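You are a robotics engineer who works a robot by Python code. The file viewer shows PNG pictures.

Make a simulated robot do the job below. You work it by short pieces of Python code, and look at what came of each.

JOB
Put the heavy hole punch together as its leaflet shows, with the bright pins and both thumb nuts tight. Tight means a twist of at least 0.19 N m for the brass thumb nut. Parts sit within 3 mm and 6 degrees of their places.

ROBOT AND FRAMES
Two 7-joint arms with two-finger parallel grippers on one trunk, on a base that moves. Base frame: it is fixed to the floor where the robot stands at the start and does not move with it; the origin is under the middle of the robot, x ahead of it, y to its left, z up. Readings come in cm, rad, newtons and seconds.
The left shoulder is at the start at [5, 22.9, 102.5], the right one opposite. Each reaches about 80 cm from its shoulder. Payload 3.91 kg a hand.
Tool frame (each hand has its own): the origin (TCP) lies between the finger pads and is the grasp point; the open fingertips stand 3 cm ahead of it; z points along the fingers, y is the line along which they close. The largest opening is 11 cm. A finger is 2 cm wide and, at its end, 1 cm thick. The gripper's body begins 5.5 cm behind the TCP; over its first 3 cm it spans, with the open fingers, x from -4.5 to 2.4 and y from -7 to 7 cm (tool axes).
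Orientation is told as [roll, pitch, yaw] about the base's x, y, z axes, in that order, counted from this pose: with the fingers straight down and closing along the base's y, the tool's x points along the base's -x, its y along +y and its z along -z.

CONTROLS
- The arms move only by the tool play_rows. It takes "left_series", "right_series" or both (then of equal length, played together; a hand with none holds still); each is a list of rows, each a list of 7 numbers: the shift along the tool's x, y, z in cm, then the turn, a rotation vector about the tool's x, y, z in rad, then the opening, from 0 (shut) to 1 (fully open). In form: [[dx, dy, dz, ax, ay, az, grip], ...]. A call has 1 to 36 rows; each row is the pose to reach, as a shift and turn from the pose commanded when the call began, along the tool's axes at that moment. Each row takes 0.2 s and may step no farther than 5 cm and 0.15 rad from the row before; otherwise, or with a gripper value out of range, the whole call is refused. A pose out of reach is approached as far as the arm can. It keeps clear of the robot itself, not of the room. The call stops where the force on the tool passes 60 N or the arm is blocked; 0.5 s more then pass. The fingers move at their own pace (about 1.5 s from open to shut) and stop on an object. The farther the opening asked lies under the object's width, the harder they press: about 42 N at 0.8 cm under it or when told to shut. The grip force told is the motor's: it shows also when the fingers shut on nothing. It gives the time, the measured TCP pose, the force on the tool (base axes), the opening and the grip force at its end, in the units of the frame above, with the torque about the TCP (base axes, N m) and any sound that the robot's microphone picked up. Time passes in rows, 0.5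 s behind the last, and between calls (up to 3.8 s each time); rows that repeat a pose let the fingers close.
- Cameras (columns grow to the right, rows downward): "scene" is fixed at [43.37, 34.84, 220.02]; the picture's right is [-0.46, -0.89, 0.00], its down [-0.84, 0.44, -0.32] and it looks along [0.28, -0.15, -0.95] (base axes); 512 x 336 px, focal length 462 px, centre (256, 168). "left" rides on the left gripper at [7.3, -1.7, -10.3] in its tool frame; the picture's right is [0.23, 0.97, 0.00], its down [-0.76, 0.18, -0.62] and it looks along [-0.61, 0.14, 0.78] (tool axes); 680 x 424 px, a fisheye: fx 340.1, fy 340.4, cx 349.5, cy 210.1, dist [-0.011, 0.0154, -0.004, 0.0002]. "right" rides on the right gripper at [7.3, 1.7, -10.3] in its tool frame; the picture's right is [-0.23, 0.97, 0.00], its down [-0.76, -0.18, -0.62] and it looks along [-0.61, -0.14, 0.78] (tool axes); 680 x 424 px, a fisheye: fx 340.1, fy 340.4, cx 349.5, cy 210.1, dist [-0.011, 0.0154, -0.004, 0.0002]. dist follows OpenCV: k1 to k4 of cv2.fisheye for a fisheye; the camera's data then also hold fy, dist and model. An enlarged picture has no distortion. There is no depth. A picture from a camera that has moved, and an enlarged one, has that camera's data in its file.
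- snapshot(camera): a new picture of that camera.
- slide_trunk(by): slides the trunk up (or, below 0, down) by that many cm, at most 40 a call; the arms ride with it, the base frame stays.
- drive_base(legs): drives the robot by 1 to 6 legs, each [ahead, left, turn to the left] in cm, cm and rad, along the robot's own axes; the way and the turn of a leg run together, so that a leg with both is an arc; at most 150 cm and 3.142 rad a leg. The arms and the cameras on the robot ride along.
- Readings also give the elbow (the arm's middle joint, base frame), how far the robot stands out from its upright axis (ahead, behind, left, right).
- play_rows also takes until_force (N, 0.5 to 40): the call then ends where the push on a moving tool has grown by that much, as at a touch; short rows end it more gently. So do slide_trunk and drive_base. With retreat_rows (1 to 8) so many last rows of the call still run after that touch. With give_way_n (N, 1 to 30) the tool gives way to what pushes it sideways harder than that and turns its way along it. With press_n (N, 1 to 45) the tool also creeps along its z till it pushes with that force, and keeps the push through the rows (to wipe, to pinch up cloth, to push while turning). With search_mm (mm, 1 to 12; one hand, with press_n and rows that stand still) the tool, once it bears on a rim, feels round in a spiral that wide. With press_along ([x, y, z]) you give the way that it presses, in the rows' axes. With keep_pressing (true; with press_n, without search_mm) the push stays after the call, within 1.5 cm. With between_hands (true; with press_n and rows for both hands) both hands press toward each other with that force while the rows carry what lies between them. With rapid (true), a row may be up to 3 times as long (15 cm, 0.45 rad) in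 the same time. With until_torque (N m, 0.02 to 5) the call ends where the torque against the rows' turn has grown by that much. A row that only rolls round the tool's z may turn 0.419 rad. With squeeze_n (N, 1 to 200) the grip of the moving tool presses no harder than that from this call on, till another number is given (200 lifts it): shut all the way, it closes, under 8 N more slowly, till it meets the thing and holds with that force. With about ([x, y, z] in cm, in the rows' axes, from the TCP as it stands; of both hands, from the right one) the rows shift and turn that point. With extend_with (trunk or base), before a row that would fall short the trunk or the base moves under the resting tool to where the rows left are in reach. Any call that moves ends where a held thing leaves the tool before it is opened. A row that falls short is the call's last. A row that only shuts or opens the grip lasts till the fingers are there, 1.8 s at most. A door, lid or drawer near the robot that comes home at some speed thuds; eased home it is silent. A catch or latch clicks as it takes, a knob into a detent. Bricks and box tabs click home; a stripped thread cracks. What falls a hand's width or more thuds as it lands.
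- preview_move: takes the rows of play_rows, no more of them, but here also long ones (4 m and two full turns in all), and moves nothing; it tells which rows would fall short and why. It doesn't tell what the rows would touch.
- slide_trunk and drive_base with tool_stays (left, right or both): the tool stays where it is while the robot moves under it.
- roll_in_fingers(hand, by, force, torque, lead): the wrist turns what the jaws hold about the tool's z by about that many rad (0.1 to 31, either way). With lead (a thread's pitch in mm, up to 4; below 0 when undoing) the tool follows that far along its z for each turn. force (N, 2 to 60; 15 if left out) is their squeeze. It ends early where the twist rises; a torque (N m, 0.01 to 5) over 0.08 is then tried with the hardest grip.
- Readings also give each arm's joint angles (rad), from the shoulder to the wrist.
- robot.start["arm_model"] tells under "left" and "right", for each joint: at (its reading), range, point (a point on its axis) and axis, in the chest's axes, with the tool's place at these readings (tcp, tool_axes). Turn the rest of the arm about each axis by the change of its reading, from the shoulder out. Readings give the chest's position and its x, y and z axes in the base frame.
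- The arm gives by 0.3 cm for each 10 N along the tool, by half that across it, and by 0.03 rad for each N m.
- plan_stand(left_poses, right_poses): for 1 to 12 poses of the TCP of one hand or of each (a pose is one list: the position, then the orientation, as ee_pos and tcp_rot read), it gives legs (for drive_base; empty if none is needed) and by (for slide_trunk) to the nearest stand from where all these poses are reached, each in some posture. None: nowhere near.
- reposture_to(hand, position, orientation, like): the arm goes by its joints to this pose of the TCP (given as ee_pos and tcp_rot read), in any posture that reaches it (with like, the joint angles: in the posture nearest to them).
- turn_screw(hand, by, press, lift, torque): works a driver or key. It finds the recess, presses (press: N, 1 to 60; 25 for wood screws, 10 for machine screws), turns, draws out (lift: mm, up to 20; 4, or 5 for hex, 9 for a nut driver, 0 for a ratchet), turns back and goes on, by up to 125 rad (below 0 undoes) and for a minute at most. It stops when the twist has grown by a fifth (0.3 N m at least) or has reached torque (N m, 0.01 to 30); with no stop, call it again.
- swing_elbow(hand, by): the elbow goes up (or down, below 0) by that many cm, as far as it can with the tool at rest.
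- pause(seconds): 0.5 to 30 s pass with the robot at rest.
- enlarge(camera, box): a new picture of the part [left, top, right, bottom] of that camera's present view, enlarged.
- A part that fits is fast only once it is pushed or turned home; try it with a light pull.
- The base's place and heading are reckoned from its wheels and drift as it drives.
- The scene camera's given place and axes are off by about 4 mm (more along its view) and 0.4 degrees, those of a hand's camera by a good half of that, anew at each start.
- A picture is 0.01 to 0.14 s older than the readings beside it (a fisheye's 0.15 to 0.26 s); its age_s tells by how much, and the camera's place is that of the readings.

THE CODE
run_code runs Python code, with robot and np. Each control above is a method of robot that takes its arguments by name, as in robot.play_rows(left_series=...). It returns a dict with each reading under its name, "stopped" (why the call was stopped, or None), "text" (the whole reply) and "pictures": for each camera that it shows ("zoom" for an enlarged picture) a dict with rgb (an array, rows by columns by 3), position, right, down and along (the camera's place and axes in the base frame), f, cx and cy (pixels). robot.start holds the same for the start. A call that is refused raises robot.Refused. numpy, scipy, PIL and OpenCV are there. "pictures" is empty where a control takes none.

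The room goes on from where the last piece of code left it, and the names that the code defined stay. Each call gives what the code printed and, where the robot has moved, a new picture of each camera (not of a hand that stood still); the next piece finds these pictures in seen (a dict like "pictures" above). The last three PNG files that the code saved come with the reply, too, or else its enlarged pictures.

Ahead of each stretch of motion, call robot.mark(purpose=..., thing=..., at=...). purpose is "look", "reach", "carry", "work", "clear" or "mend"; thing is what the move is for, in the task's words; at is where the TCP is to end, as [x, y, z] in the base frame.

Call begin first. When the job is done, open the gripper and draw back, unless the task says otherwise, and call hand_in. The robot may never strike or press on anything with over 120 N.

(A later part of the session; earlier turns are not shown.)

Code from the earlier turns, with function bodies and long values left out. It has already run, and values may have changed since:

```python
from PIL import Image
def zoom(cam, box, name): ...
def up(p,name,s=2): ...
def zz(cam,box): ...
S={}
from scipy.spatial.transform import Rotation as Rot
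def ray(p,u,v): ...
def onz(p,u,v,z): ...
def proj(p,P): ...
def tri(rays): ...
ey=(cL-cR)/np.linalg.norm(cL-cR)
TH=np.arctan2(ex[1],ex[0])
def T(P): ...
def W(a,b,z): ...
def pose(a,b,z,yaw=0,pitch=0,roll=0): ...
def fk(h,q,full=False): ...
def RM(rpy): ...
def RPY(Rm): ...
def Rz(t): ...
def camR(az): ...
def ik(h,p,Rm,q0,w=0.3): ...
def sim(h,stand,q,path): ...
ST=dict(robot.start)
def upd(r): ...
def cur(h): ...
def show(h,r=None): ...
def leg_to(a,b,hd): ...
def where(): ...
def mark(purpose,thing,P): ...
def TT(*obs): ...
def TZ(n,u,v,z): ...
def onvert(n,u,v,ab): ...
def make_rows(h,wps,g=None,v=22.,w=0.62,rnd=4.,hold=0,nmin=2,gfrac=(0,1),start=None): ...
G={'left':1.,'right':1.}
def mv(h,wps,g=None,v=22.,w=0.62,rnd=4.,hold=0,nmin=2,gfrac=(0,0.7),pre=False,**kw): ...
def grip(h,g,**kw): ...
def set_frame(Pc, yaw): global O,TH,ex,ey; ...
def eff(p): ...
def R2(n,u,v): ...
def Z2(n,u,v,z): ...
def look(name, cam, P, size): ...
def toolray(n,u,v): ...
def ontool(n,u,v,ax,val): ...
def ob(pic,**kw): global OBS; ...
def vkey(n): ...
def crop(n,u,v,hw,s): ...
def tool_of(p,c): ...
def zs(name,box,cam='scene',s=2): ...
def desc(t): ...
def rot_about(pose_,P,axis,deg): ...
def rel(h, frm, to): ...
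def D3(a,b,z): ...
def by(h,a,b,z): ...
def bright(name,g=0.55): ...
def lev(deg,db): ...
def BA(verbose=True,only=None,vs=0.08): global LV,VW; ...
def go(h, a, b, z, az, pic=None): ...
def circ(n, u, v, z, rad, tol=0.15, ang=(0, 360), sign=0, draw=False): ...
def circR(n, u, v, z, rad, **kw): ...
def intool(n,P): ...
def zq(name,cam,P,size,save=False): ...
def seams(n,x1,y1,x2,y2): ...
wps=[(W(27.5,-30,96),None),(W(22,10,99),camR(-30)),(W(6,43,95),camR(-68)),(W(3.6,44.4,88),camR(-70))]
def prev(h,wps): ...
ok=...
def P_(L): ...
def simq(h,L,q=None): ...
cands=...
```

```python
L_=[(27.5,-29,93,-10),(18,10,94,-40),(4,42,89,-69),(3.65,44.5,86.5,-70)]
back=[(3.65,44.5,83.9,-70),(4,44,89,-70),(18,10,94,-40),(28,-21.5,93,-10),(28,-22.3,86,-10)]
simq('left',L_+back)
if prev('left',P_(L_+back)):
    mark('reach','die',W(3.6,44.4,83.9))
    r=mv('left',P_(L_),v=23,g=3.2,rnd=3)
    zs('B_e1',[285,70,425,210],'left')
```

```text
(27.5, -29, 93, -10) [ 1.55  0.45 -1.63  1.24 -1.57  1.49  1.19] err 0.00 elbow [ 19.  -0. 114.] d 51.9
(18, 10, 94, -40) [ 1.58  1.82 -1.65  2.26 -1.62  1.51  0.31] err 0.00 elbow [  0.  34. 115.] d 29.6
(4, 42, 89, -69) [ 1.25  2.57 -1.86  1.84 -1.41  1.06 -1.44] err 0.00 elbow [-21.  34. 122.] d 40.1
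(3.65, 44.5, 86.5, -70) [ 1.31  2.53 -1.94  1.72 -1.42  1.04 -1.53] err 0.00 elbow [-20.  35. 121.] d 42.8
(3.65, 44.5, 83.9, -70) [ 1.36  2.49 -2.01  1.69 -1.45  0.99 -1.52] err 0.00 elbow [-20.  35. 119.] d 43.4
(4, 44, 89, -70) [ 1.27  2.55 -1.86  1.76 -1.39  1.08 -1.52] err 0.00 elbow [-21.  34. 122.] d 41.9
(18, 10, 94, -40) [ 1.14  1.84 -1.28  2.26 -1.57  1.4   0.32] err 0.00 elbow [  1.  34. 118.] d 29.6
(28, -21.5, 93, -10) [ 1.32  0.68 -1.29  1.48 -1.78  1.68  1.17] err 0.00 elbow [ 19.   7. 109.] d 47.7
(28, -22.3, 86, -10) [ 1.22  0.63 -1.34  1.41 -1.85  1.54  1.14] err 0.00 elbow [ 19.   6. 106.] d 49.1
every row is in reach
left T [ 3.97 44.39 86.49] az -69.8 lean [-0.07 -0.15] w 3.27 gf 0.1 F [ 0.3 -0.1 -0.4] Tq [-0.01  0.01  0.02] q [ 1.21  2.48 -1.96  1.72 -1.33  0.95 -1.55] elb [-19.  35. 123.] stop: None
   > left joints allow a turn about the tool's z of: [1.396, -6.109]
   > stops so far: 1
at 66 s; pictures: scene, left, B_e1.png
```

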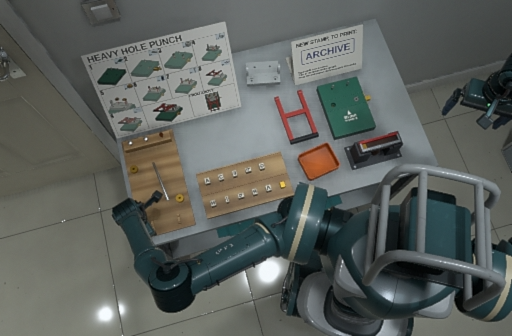

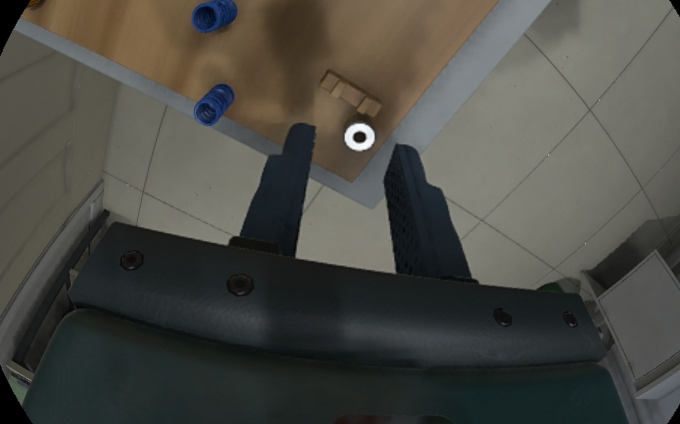

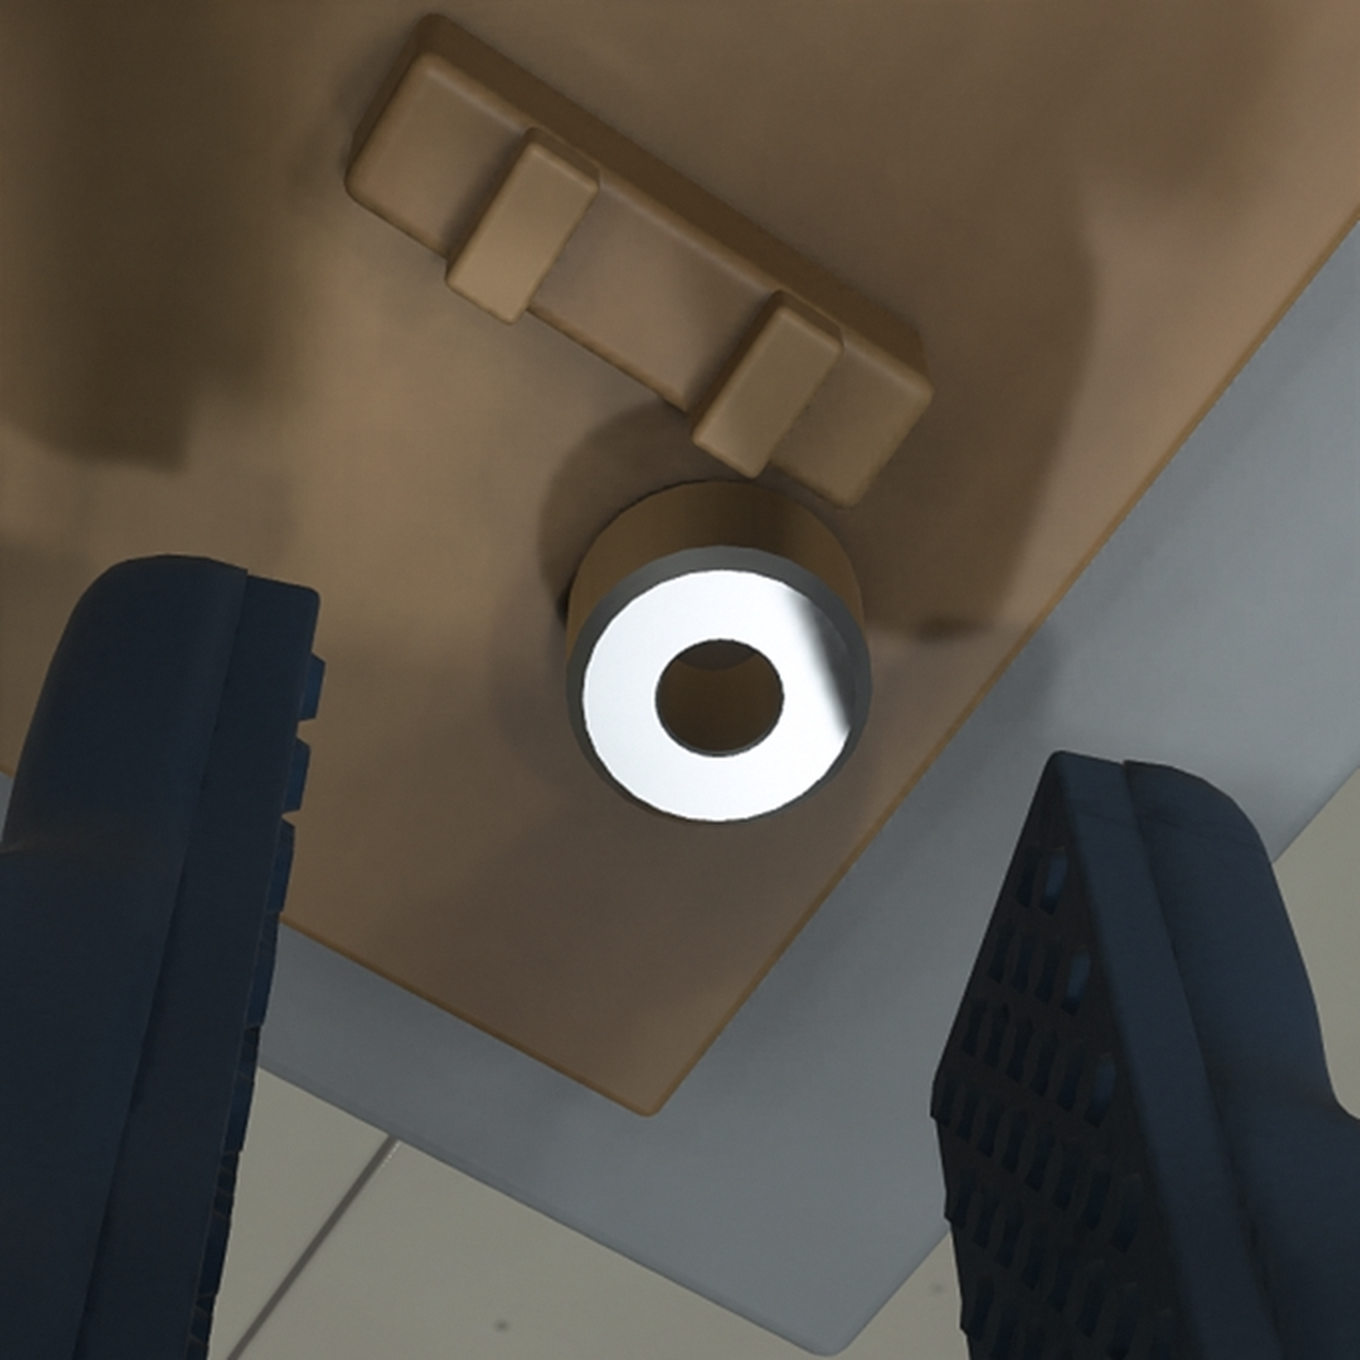

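```python
P,e=circR('B_e1',719,697,81.6,0.72,tol=0.06); d=T(P); print(d,e,desc(S['B_e1']['tool']))
t=S['B_e1']['tool']
for nm,(a,b,z) in {'c1':(850,510,81.3),'c2':(755,480,81.7),'c3':(690,437,81.7),'c4':(512,324,81.7)}.items(): print(nm,t[1].T@(Z2('B_e1',a,b,z)-P))
zs('B_sp1',[175,0,255,135],'left')
r=mv('left',[go('left',d[0],d[1],d[2]+3.4,-70,'B_e1'),go('left',d[0],d[1],d[2]+2.4,-70,'B_e1')],g=2.5,v=5,rnd=0.5,until_force=4)
r=grip('left',0,squeeze_n=14)
zs('B_e3',[305,110,405,210],'left',1)
```

```text
[ 3.577 44.497 81.565] 0.0018 [ 4.02 44.57 86.57] az -69.96 lean [ 0.06 -0.17]
c1 [1.062 0.432 0.268]
c2 [ 1.264 -0.14  -0.131]
c3 [ 1.405 -0.509 -0.131]
c4 [ 1.755 -1.482 -0.13 ]
left T [ 3.48 44.51 83.91] az -69.8 lean [-0.07 -0.15] w 2.58 gf 0.0 F [0.1 0.2 0.4] Tq [-0.01  0.02 -0.02] q [ 1.16  2.42 -2.05  1.7  -1.27  0.82 -1.57] elb [-17.  35. 123.] stop: None
   > left joints allow a turn about the tool's z of: [1.396, -6.109]
   > stops so far: 1
left T [ 3.51 44.51 83.89] az -70.3 lean [-0.31  0.01] w 1.49 gf 11.2 F [0.9 0.7 0.1] Tq [-0.02  0.04 -0.04] q [ 1.16  2.42 -2.05  1.7  -1.28  0.82 -1.57] elb [-17.  35. 123.] stop: None
   > left joints allow a turn about the tool's z of: [1.396, -6.109]
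   > stops so far: 1
at 69 s; pictures: scene, left, B_sp1.png, B_e3.png
```

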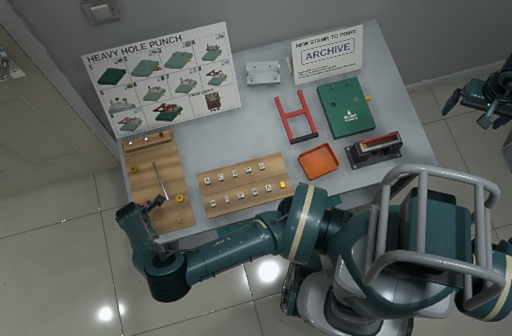

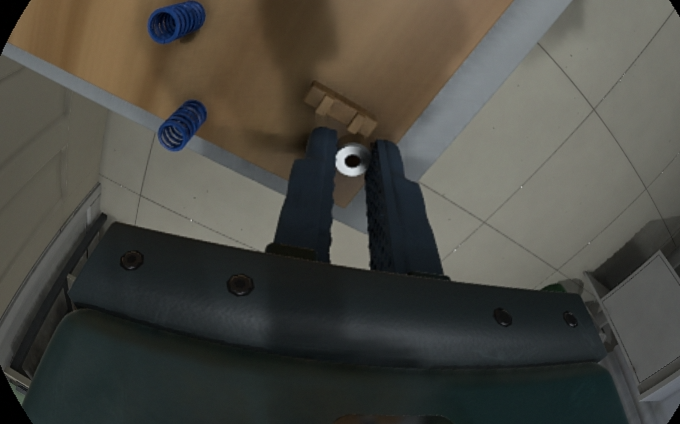

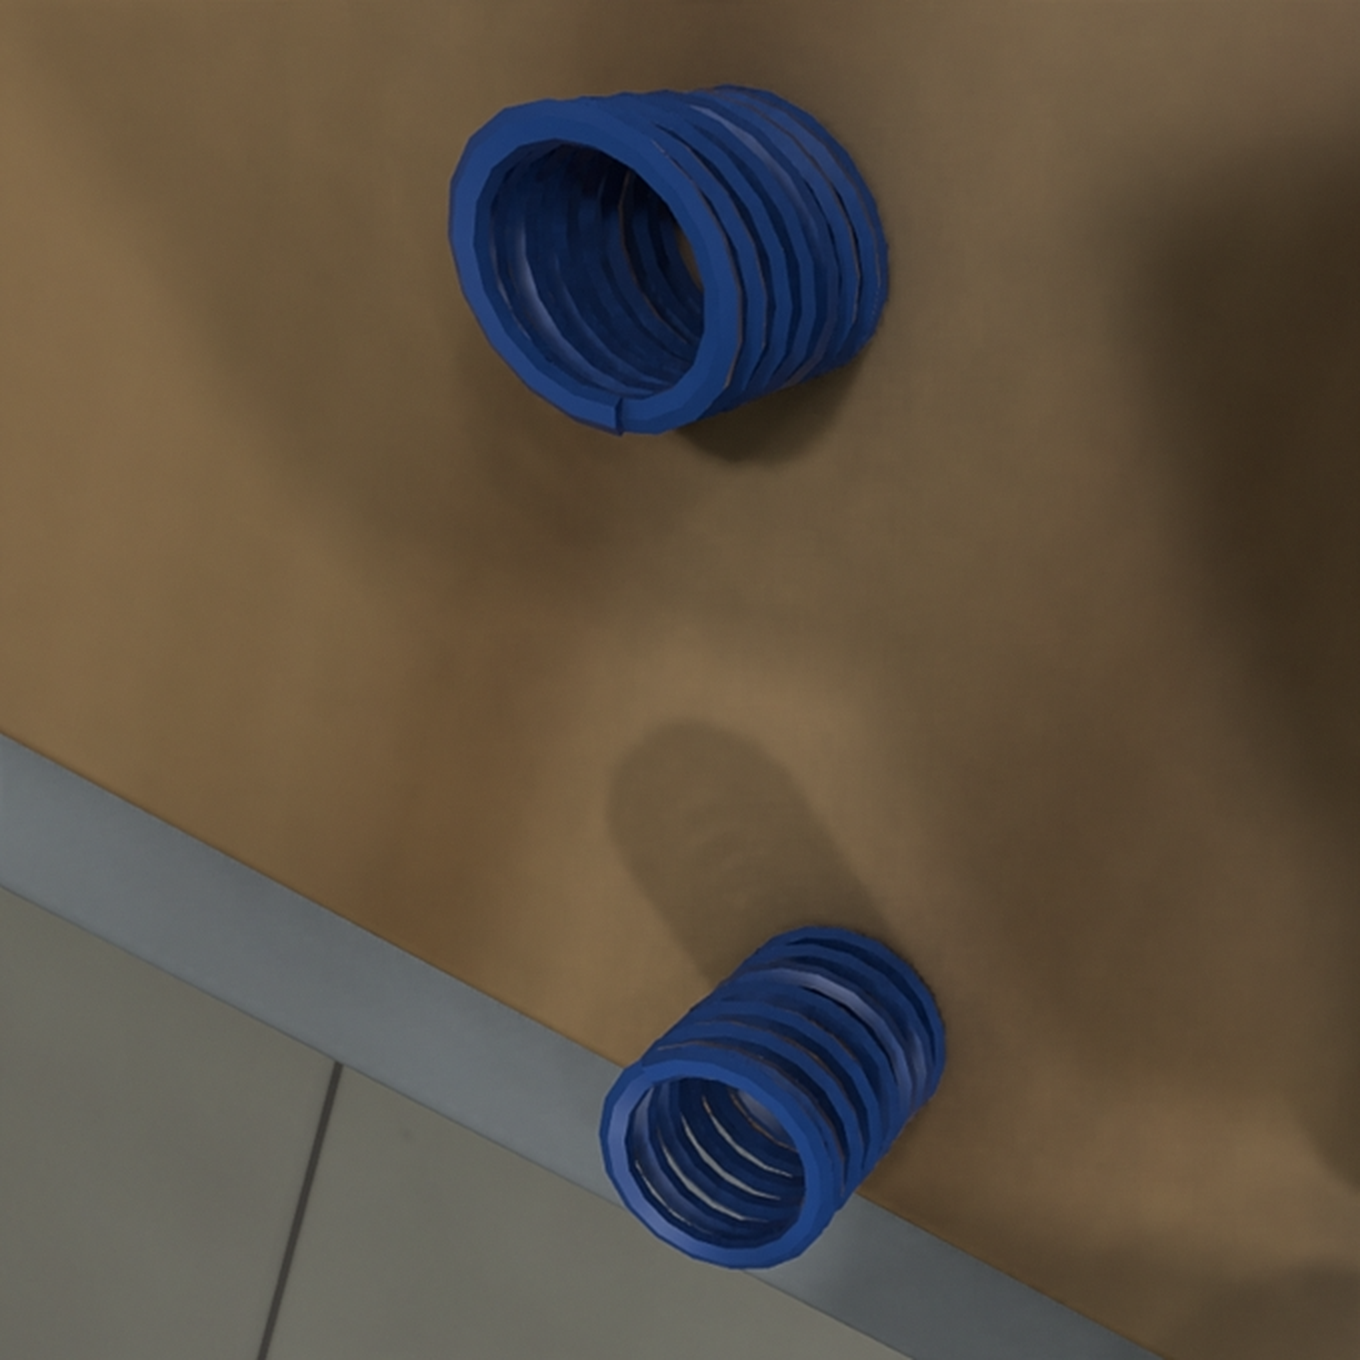

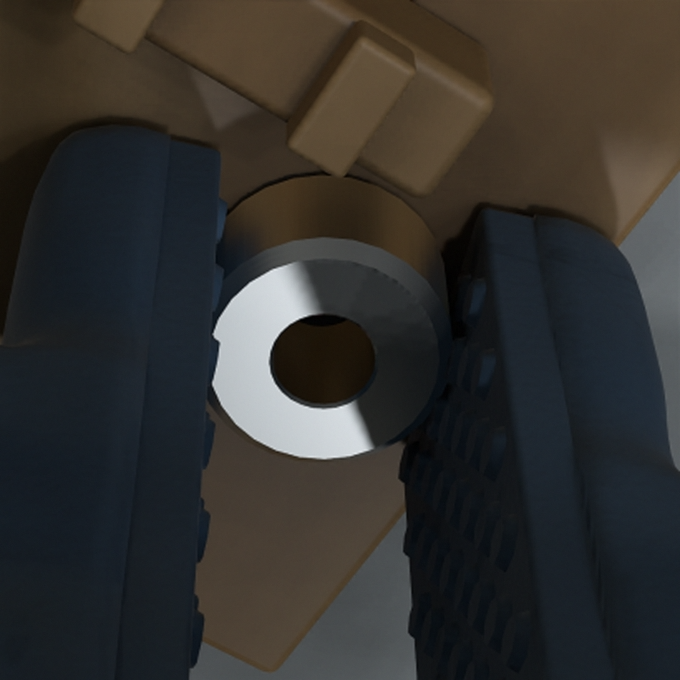

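```python
P,e=circR('B_e3',646,722,81.6,0.72,ang=(50,350),tol=0.06); dieT=intool('B_e3',P); print(dieT,e)
L_=[(3.6,44.3,88,-70),(18,10,93,-40),(28,-21,93,-10),(27.9,-22.4,89.5,-10)]
simq('left',L_)
if prev('left',P_(L_+[(28,-22.3,86,-10)])):
    mark('carry','die',W(28.2,-22.3,86))
    r=mv('left',P_(L_),v=23,rnd=2.5)
    zs('B_e5',[295,75,415,195],'left')
    uv=zq('B_t','left',W(28.17,-30.33,83),3.5,True); print(uv,desc(S['B_t']['tool']))
```

```text
[0.032 0.044 2.324] 0.001
(3.6, 44.3, 88, -70) [ 1.1   2.49 -1.93  1.75 -1.24  0.9  -1.58] err 0.00 elbow [-18.  34. 125.] d 42.2
(18, 10, 93, -40) [ 0.78  1.87 -1.03  2.26 -1.55  1.26  0.32] err 0.00 elbow [  1.  33. 121.] d 29.7
(28, -21, 93, -10) [ 1.16  0.64 -1.04  1.5  -1.92  1.81  1.13] err 0.00 elbow [ 18.   7. 106.] d 47.4
(27.9, -22.4, 89.5, -10) [ 1.12  0.6  -1.08  1.44 -1.97  1.74  1.12] err 0.00 elbow [ 18.   6. 104.] d 48.5
every row is in reach
left T [ 27.97 -22.28  89.55] az -10.1 lean [0.03 0.17] w 1.49 gf 10.4 F [-0.5  0.3  0.2] Tq [0.02 0.01 0.02] q [ 1.14  0.6  -1.11  1.44 -1.96  1.72  1.13] elb [ 18.   6. 105.] stop: None
   > left joints allow a turn about the tool's z of: [4.189, -2.094]
   > stops so far: 1
[646.193 706.603] [ 28.14 -22.36  89.73] az -10.04 lean [0.21 0.14]
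at 73 s; pictures: scene, left, B_e5.png, B_t.png
```

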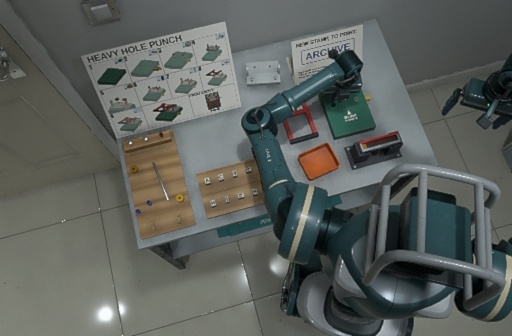

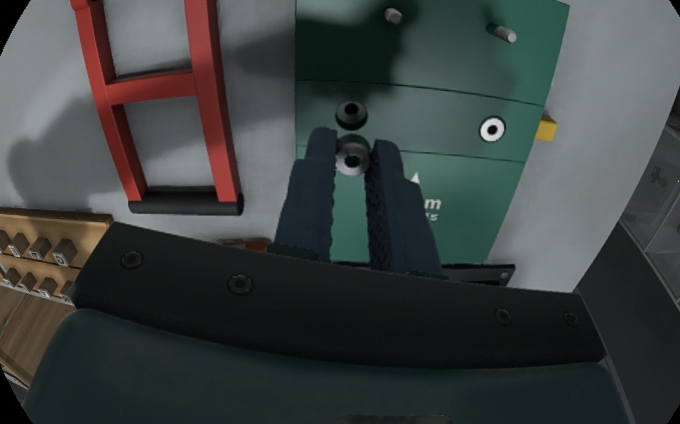

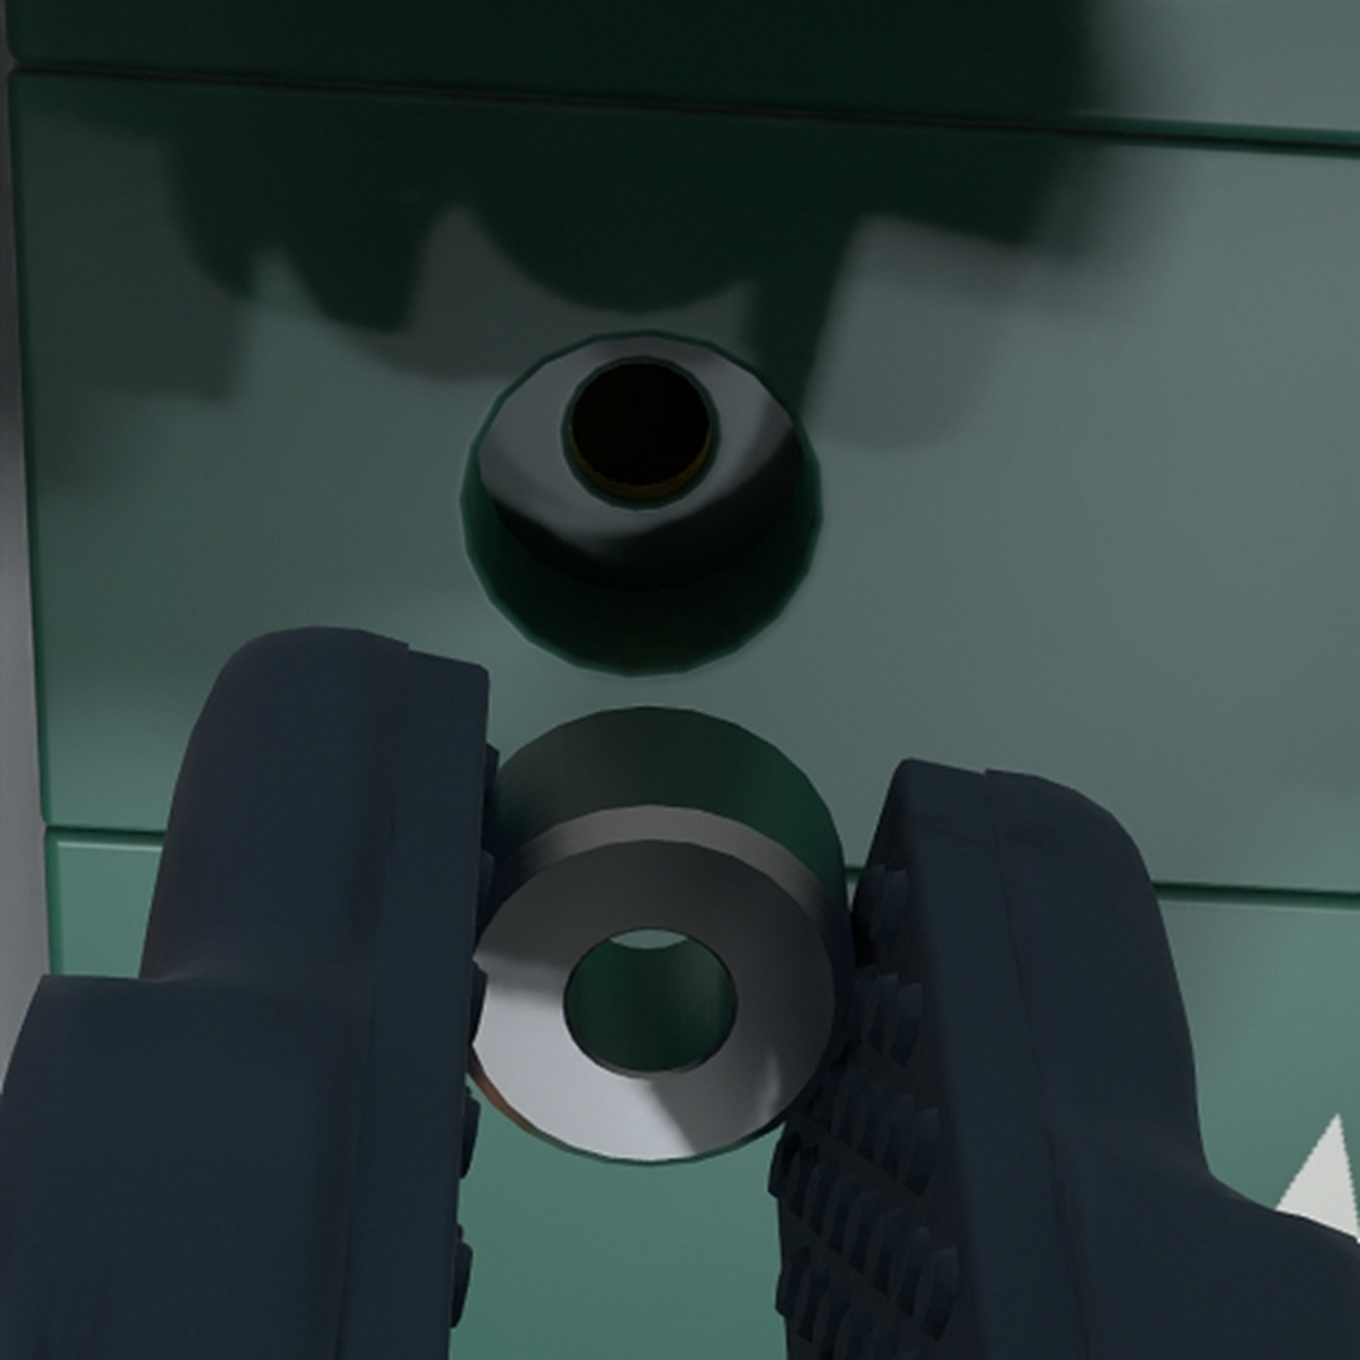

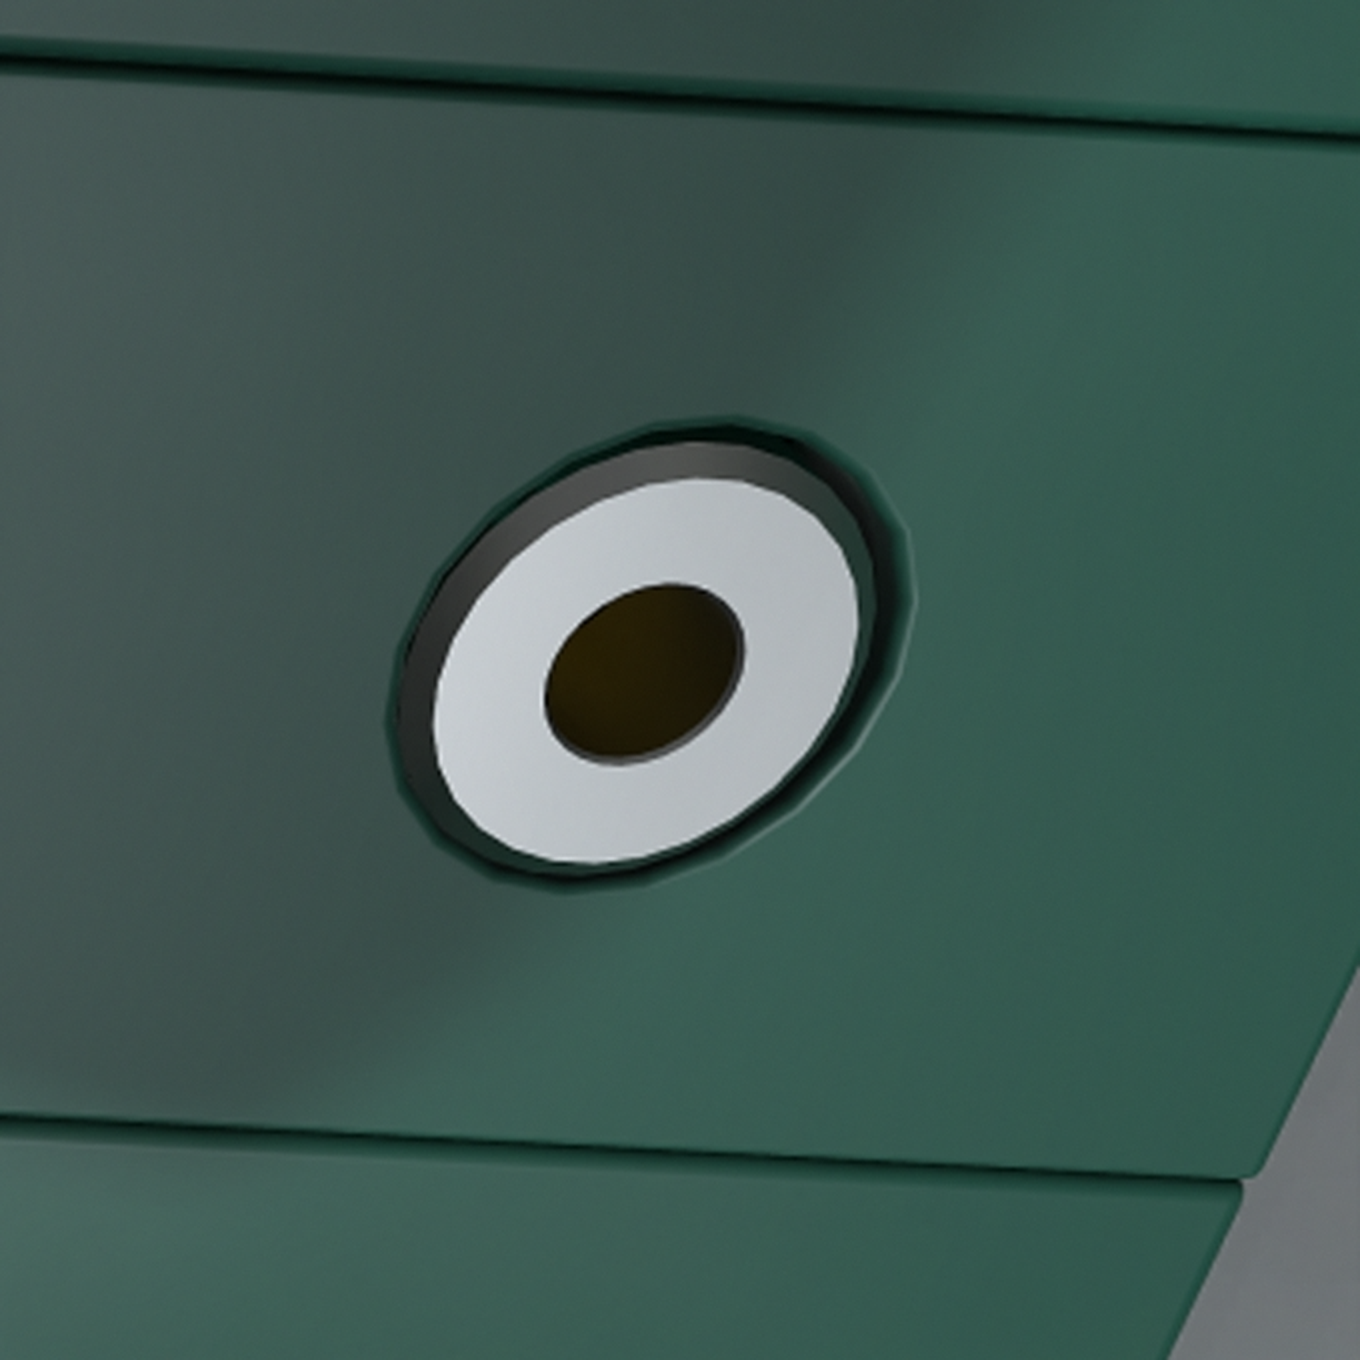

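```python
cl=circ('B_e5',641,510,83,0.87,tol=0.06); cr=circ('B_t',650,655,83,0.87,tol=0.05)
o=eff(S['B_e5'])['position']; k=8/np.linalg.norm(cl[0]-cr[0]); H=o+(W(*cl[0])-o)*k; print(cl,cr,'hole',T(H))
ob('B_e5',holeL=cl[3],tip=(1338,1112)); S['B_e5r']=S['B_t']; ob('B_e5r',holeR=cr[3],seamFR=(1246,1178))
for nm,b in (('studL',-23.68),('studR',-28.92)):
    uv=zq('B_e5'+nm,'left',W(33.8,b,85.25),2.0); c=circ('B_e5'+nm,*uv,85.25,0.2,tol=0.5); print(nm,c,uv)
P,e=circR('B_e5',650,1003,87.4,0.72,ang=(110,430),tol=0.06); print('die top',T(P),intool('B_e5',P))
dl=T(H)-T(P); print(dl)
r=mv('left',[by('left',dl[0],dl[1],dl[2]+2.2),by('left',dl[0],dl[1],dl[2]+1.25)],v=6,rnd=0.3)
zs('B_e6',[305,100,405,200],'left'); bright('B_e6',0.7)
Image.fromarray(np.hstack([S['B_e5studL']['rgb'],S['B_e5studR']['rgb']])).save('a.png')
```

```text
(array([ 28.346, -22.36 ,  83.   ]), 0.8706, 0.0038, (641.7, 509.3)) (array([ 28.316, -30.276,  83.   ]), 0.8583, 0.0083, (645.1, 666.1)) hole [ 28.272 -22.365  82.824]
studL (array([ 33.851, -23.752,  85.25 ]), 0.257, 0.01, (698.9, 634.7)) [665.89 657.8 ]
studR (array([ 33.781, -28.898,  85.25 ]), 0.2034, 0.0119, (632.5, 727.4)) [644.629 718.894]
die top [ 28.148 -22.405  87.364] [0.011 0.044 2.367]
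[ 0.124  0.04  -4.541]
left T [ 28.09 -22.47  86.1 ] az -10.1 lean [0.01 0.06] w 1.48 gf 12.5 F [-0.6 -1.2  0. ] Tq [-0.    0.02 -0.04] q [ 1.1   0.59 -1.13  1.4  -1.99  1.65  1.1 ] elb [ 18.   6. 104.] stop: None
   > left joints allow a turn about the tool's z of: [4.189, -2.094]
   > stops so far: 1
at 75 s; pictures: scene, left, B_e6.png, a.png
```

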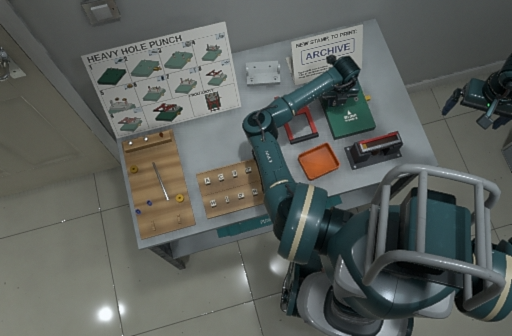

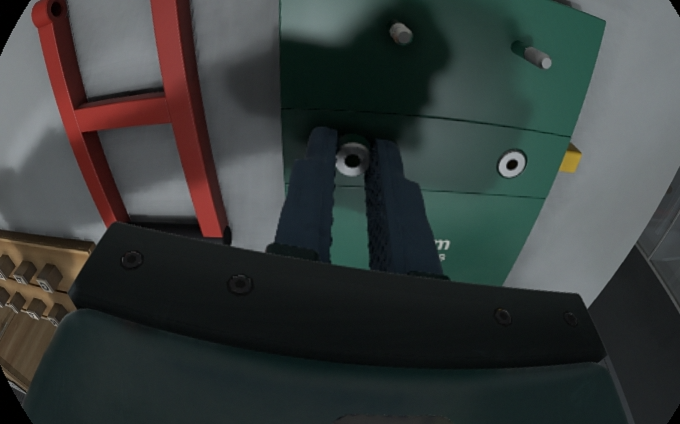

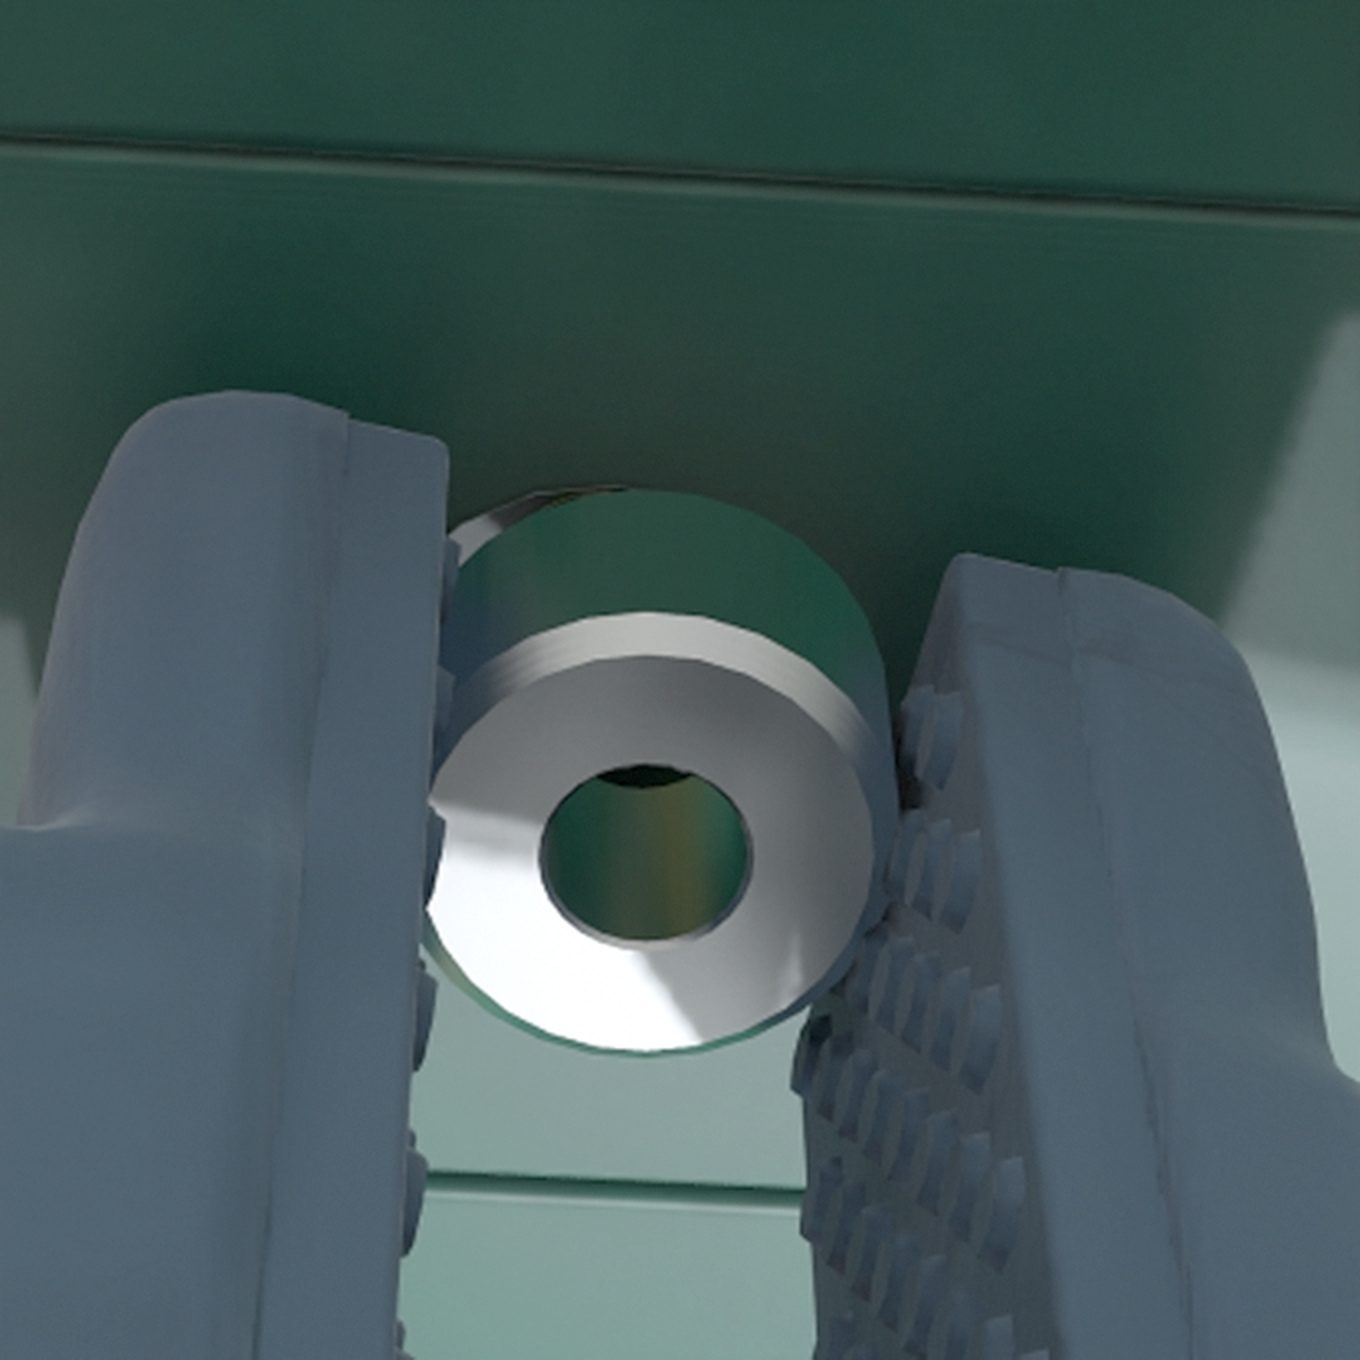

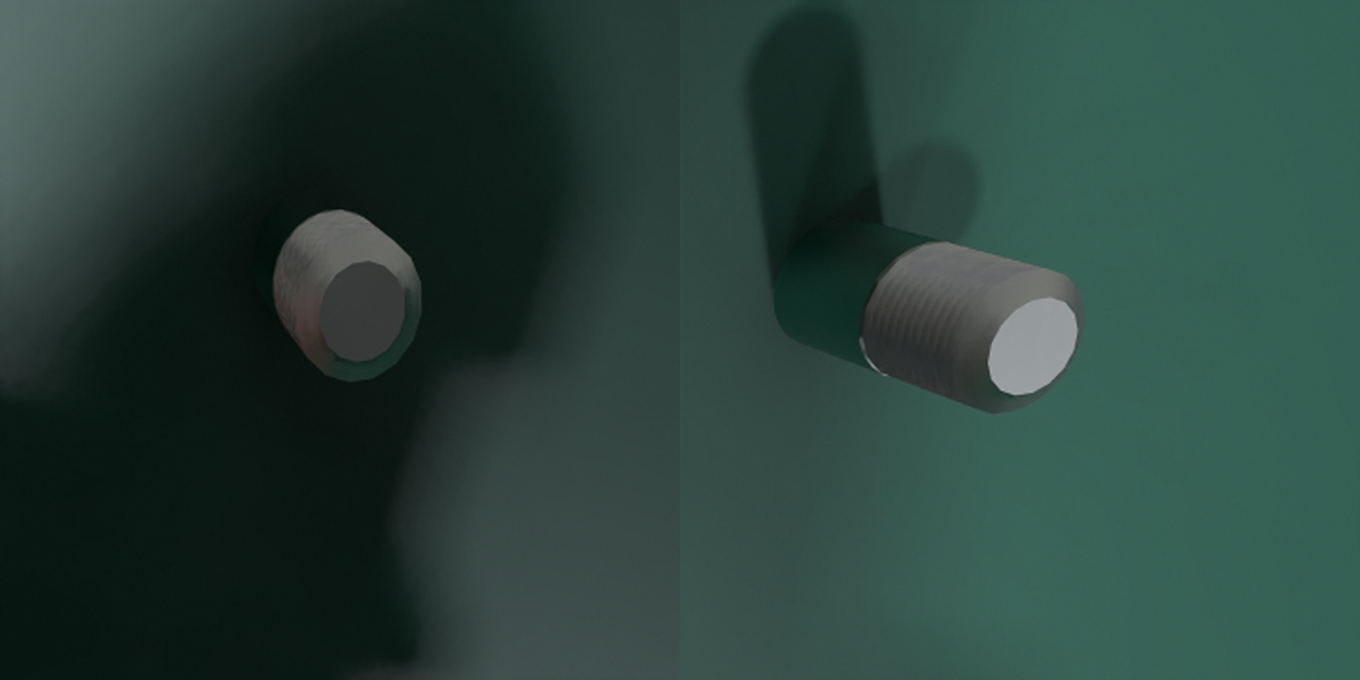

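```python
ob('B_e5studL',studL=(726,622)); ob('B_e5studR',studR=(706,692))
def seamtool(n,a):
    s1,s2=seams(n,*a); A1,A2=ontool(n,*s1,2,3.07),ontool(n,*s2,2,3.07); return s1,s2,A1,A2,np.linalg.norm(A1-A2)
ref=seamtool('B_d7',(640,146,620,1190)); now=seamtool('B_e6',(640,176,620,1187)); print(ref,now)
oc=toolray('B_e6',0,0)[0]; kk=ref[4]/now[4]; zb=oc[2]+(3.07-oc[2])*kk; print('base at tool z',zb)
mid_ref=(ref[2]+ref[3])/2; mid_now=oc+((now[2]+now[3])/2-oc)*kk; print(mid_ref,mid_now)
pts=[ontool('B_e6',a,b,2,zb) for a,b in((447,531),(493,506),(547,490),(618,484))]
hx=mid_now[0]; print([ (round(p[1]+np.sqrt(max(0,0.865**2-(p[0]-hx)**2)),3)) for p in pts])
uv=zq('B_t','left',W(28.17,-30.33,82.9),3.5); c=circ('B_t',*uv,T(S['B_t']['tool'][0])[2]-zb,0.72,tol=0.25,sign=-1); print(c,intool('B_t',W(*c[0])+8*ey))
```

```text
((640, np.int64(152)), (620, np.int64(1184)), array([ 1.982, -0.442,  3.07 ]), array([-1.706,  0.365,  3.07 ]), np.float64(3.774952521763542)) ((640, np.int64(170)), (620, np.int64(1180)), array([ 1.928, -0.429,  3.07 ]), array([-1.688,  0.36 ,  3.07 ]), np.float64(3.70121634974787))
base at tool z 3.3262542752874165
[ 0.138 -0.039  3.07 ] [-0.017 -0.002  3.326]
[np.float64(-0.043), np.float64(-0.026), np.float64(0.006), np.float64(0.077)]
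(array([ 28.176, -30.167,  82.933]), 0.7018, 0.0013, (576.2, 719.6)) [-0.144 -0.18   3.326]
at 75 s; pictures: 213_zoom.png
```

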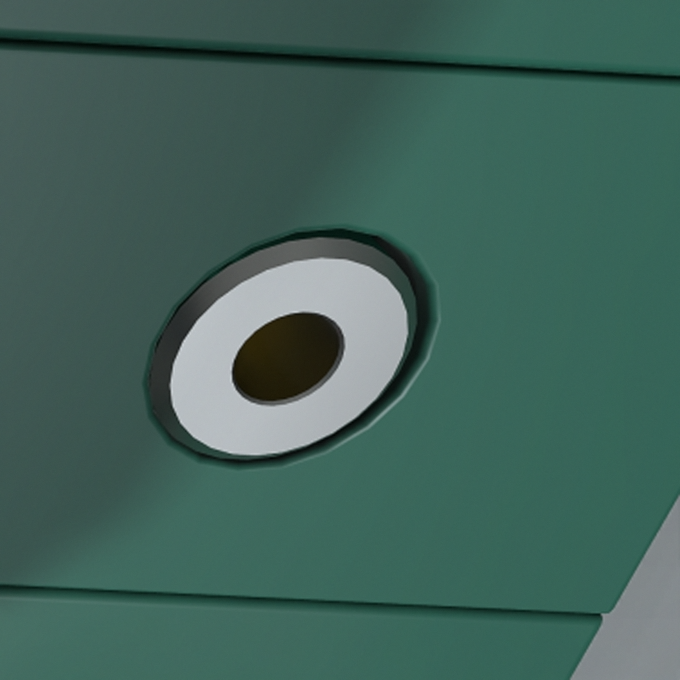

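```python
r=mv('left',[by('left',-0.06,0.13,0.0),by('left',-0.06,0.13,-0.45)],v=0.8,rnd=0.03,until_force=3)
zs('B_e7',[305,100,405,200],'left'); bright('B_e7',0.7)
print(seamtool('B_e7',(640,170,620,1210)))
```

```text
left T [ 28.04 -22.34  86.02] az -10.1 lean [0.12 0.04] w 1.48 gf 12.0 F [-0.1 -0.2 -0.2] Tq [ 0.02 -0.05  0.01] q [ 1.09  0.59 -1.13  1.4  -1.99  1.65  1.1 ] elb [ 18.   6. 103.] stop: stopped in row 6 (left hand): the force on the tool changed by as much as was asked; the commanded pose now lies on the row's line, as far along as the tool got
   > left joints allow a turn about the tool's z of: [4.189, -2.269]
   > stops so far: 1
   > stopped in row 6 (left hand): the force on the tool changed by as much as was asked; the commanded pose now lies on the row's line, as far along as the tool got
((640, np.int64(178)), (620, np.int64(1210)), array([ 1.903, -0.423,  3.07 ]), array([-1.815,  0.391,  3.07 ]), np.float64(3.806221953178923))
at 76 s; pictures: scene, B_e7.png
```

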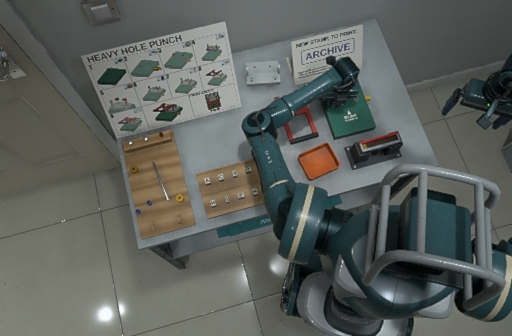

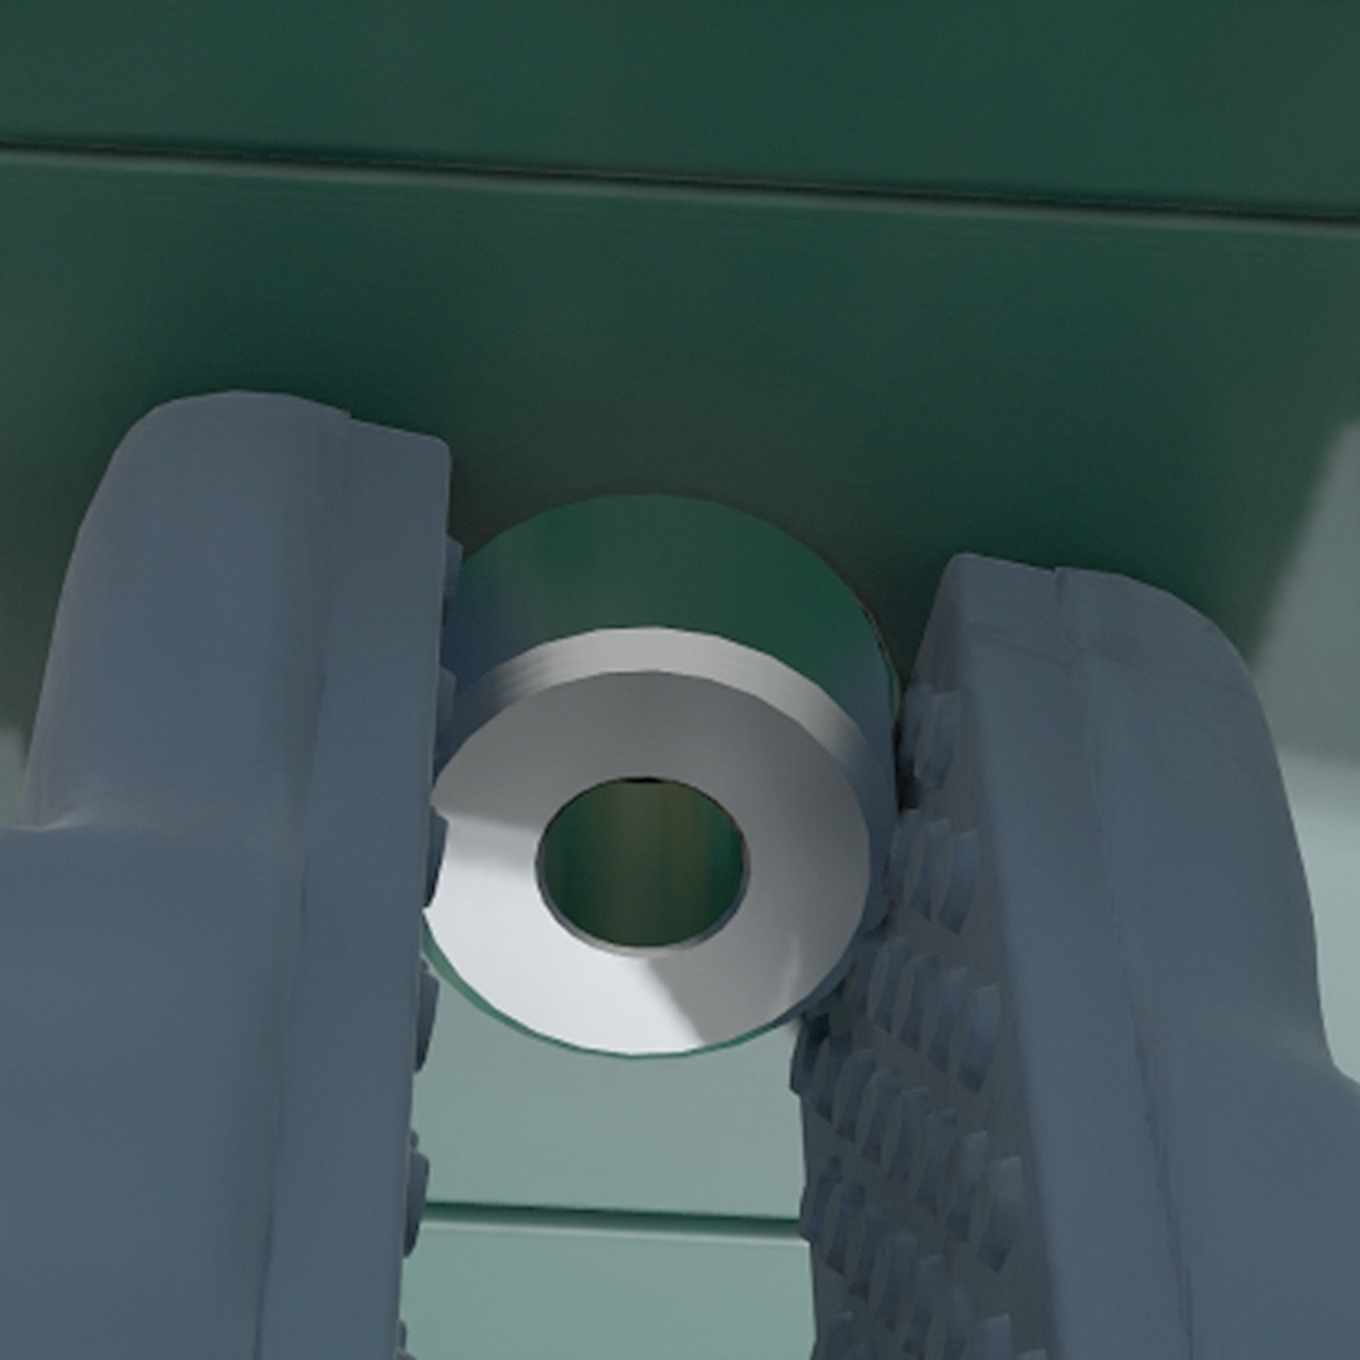

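```python
zq('B_t2','right',W(28.2,-22.3,83.3),6,True); bright('B_t2',0.7)
```

```text
at 76 s; pictures: B_t2.png
```

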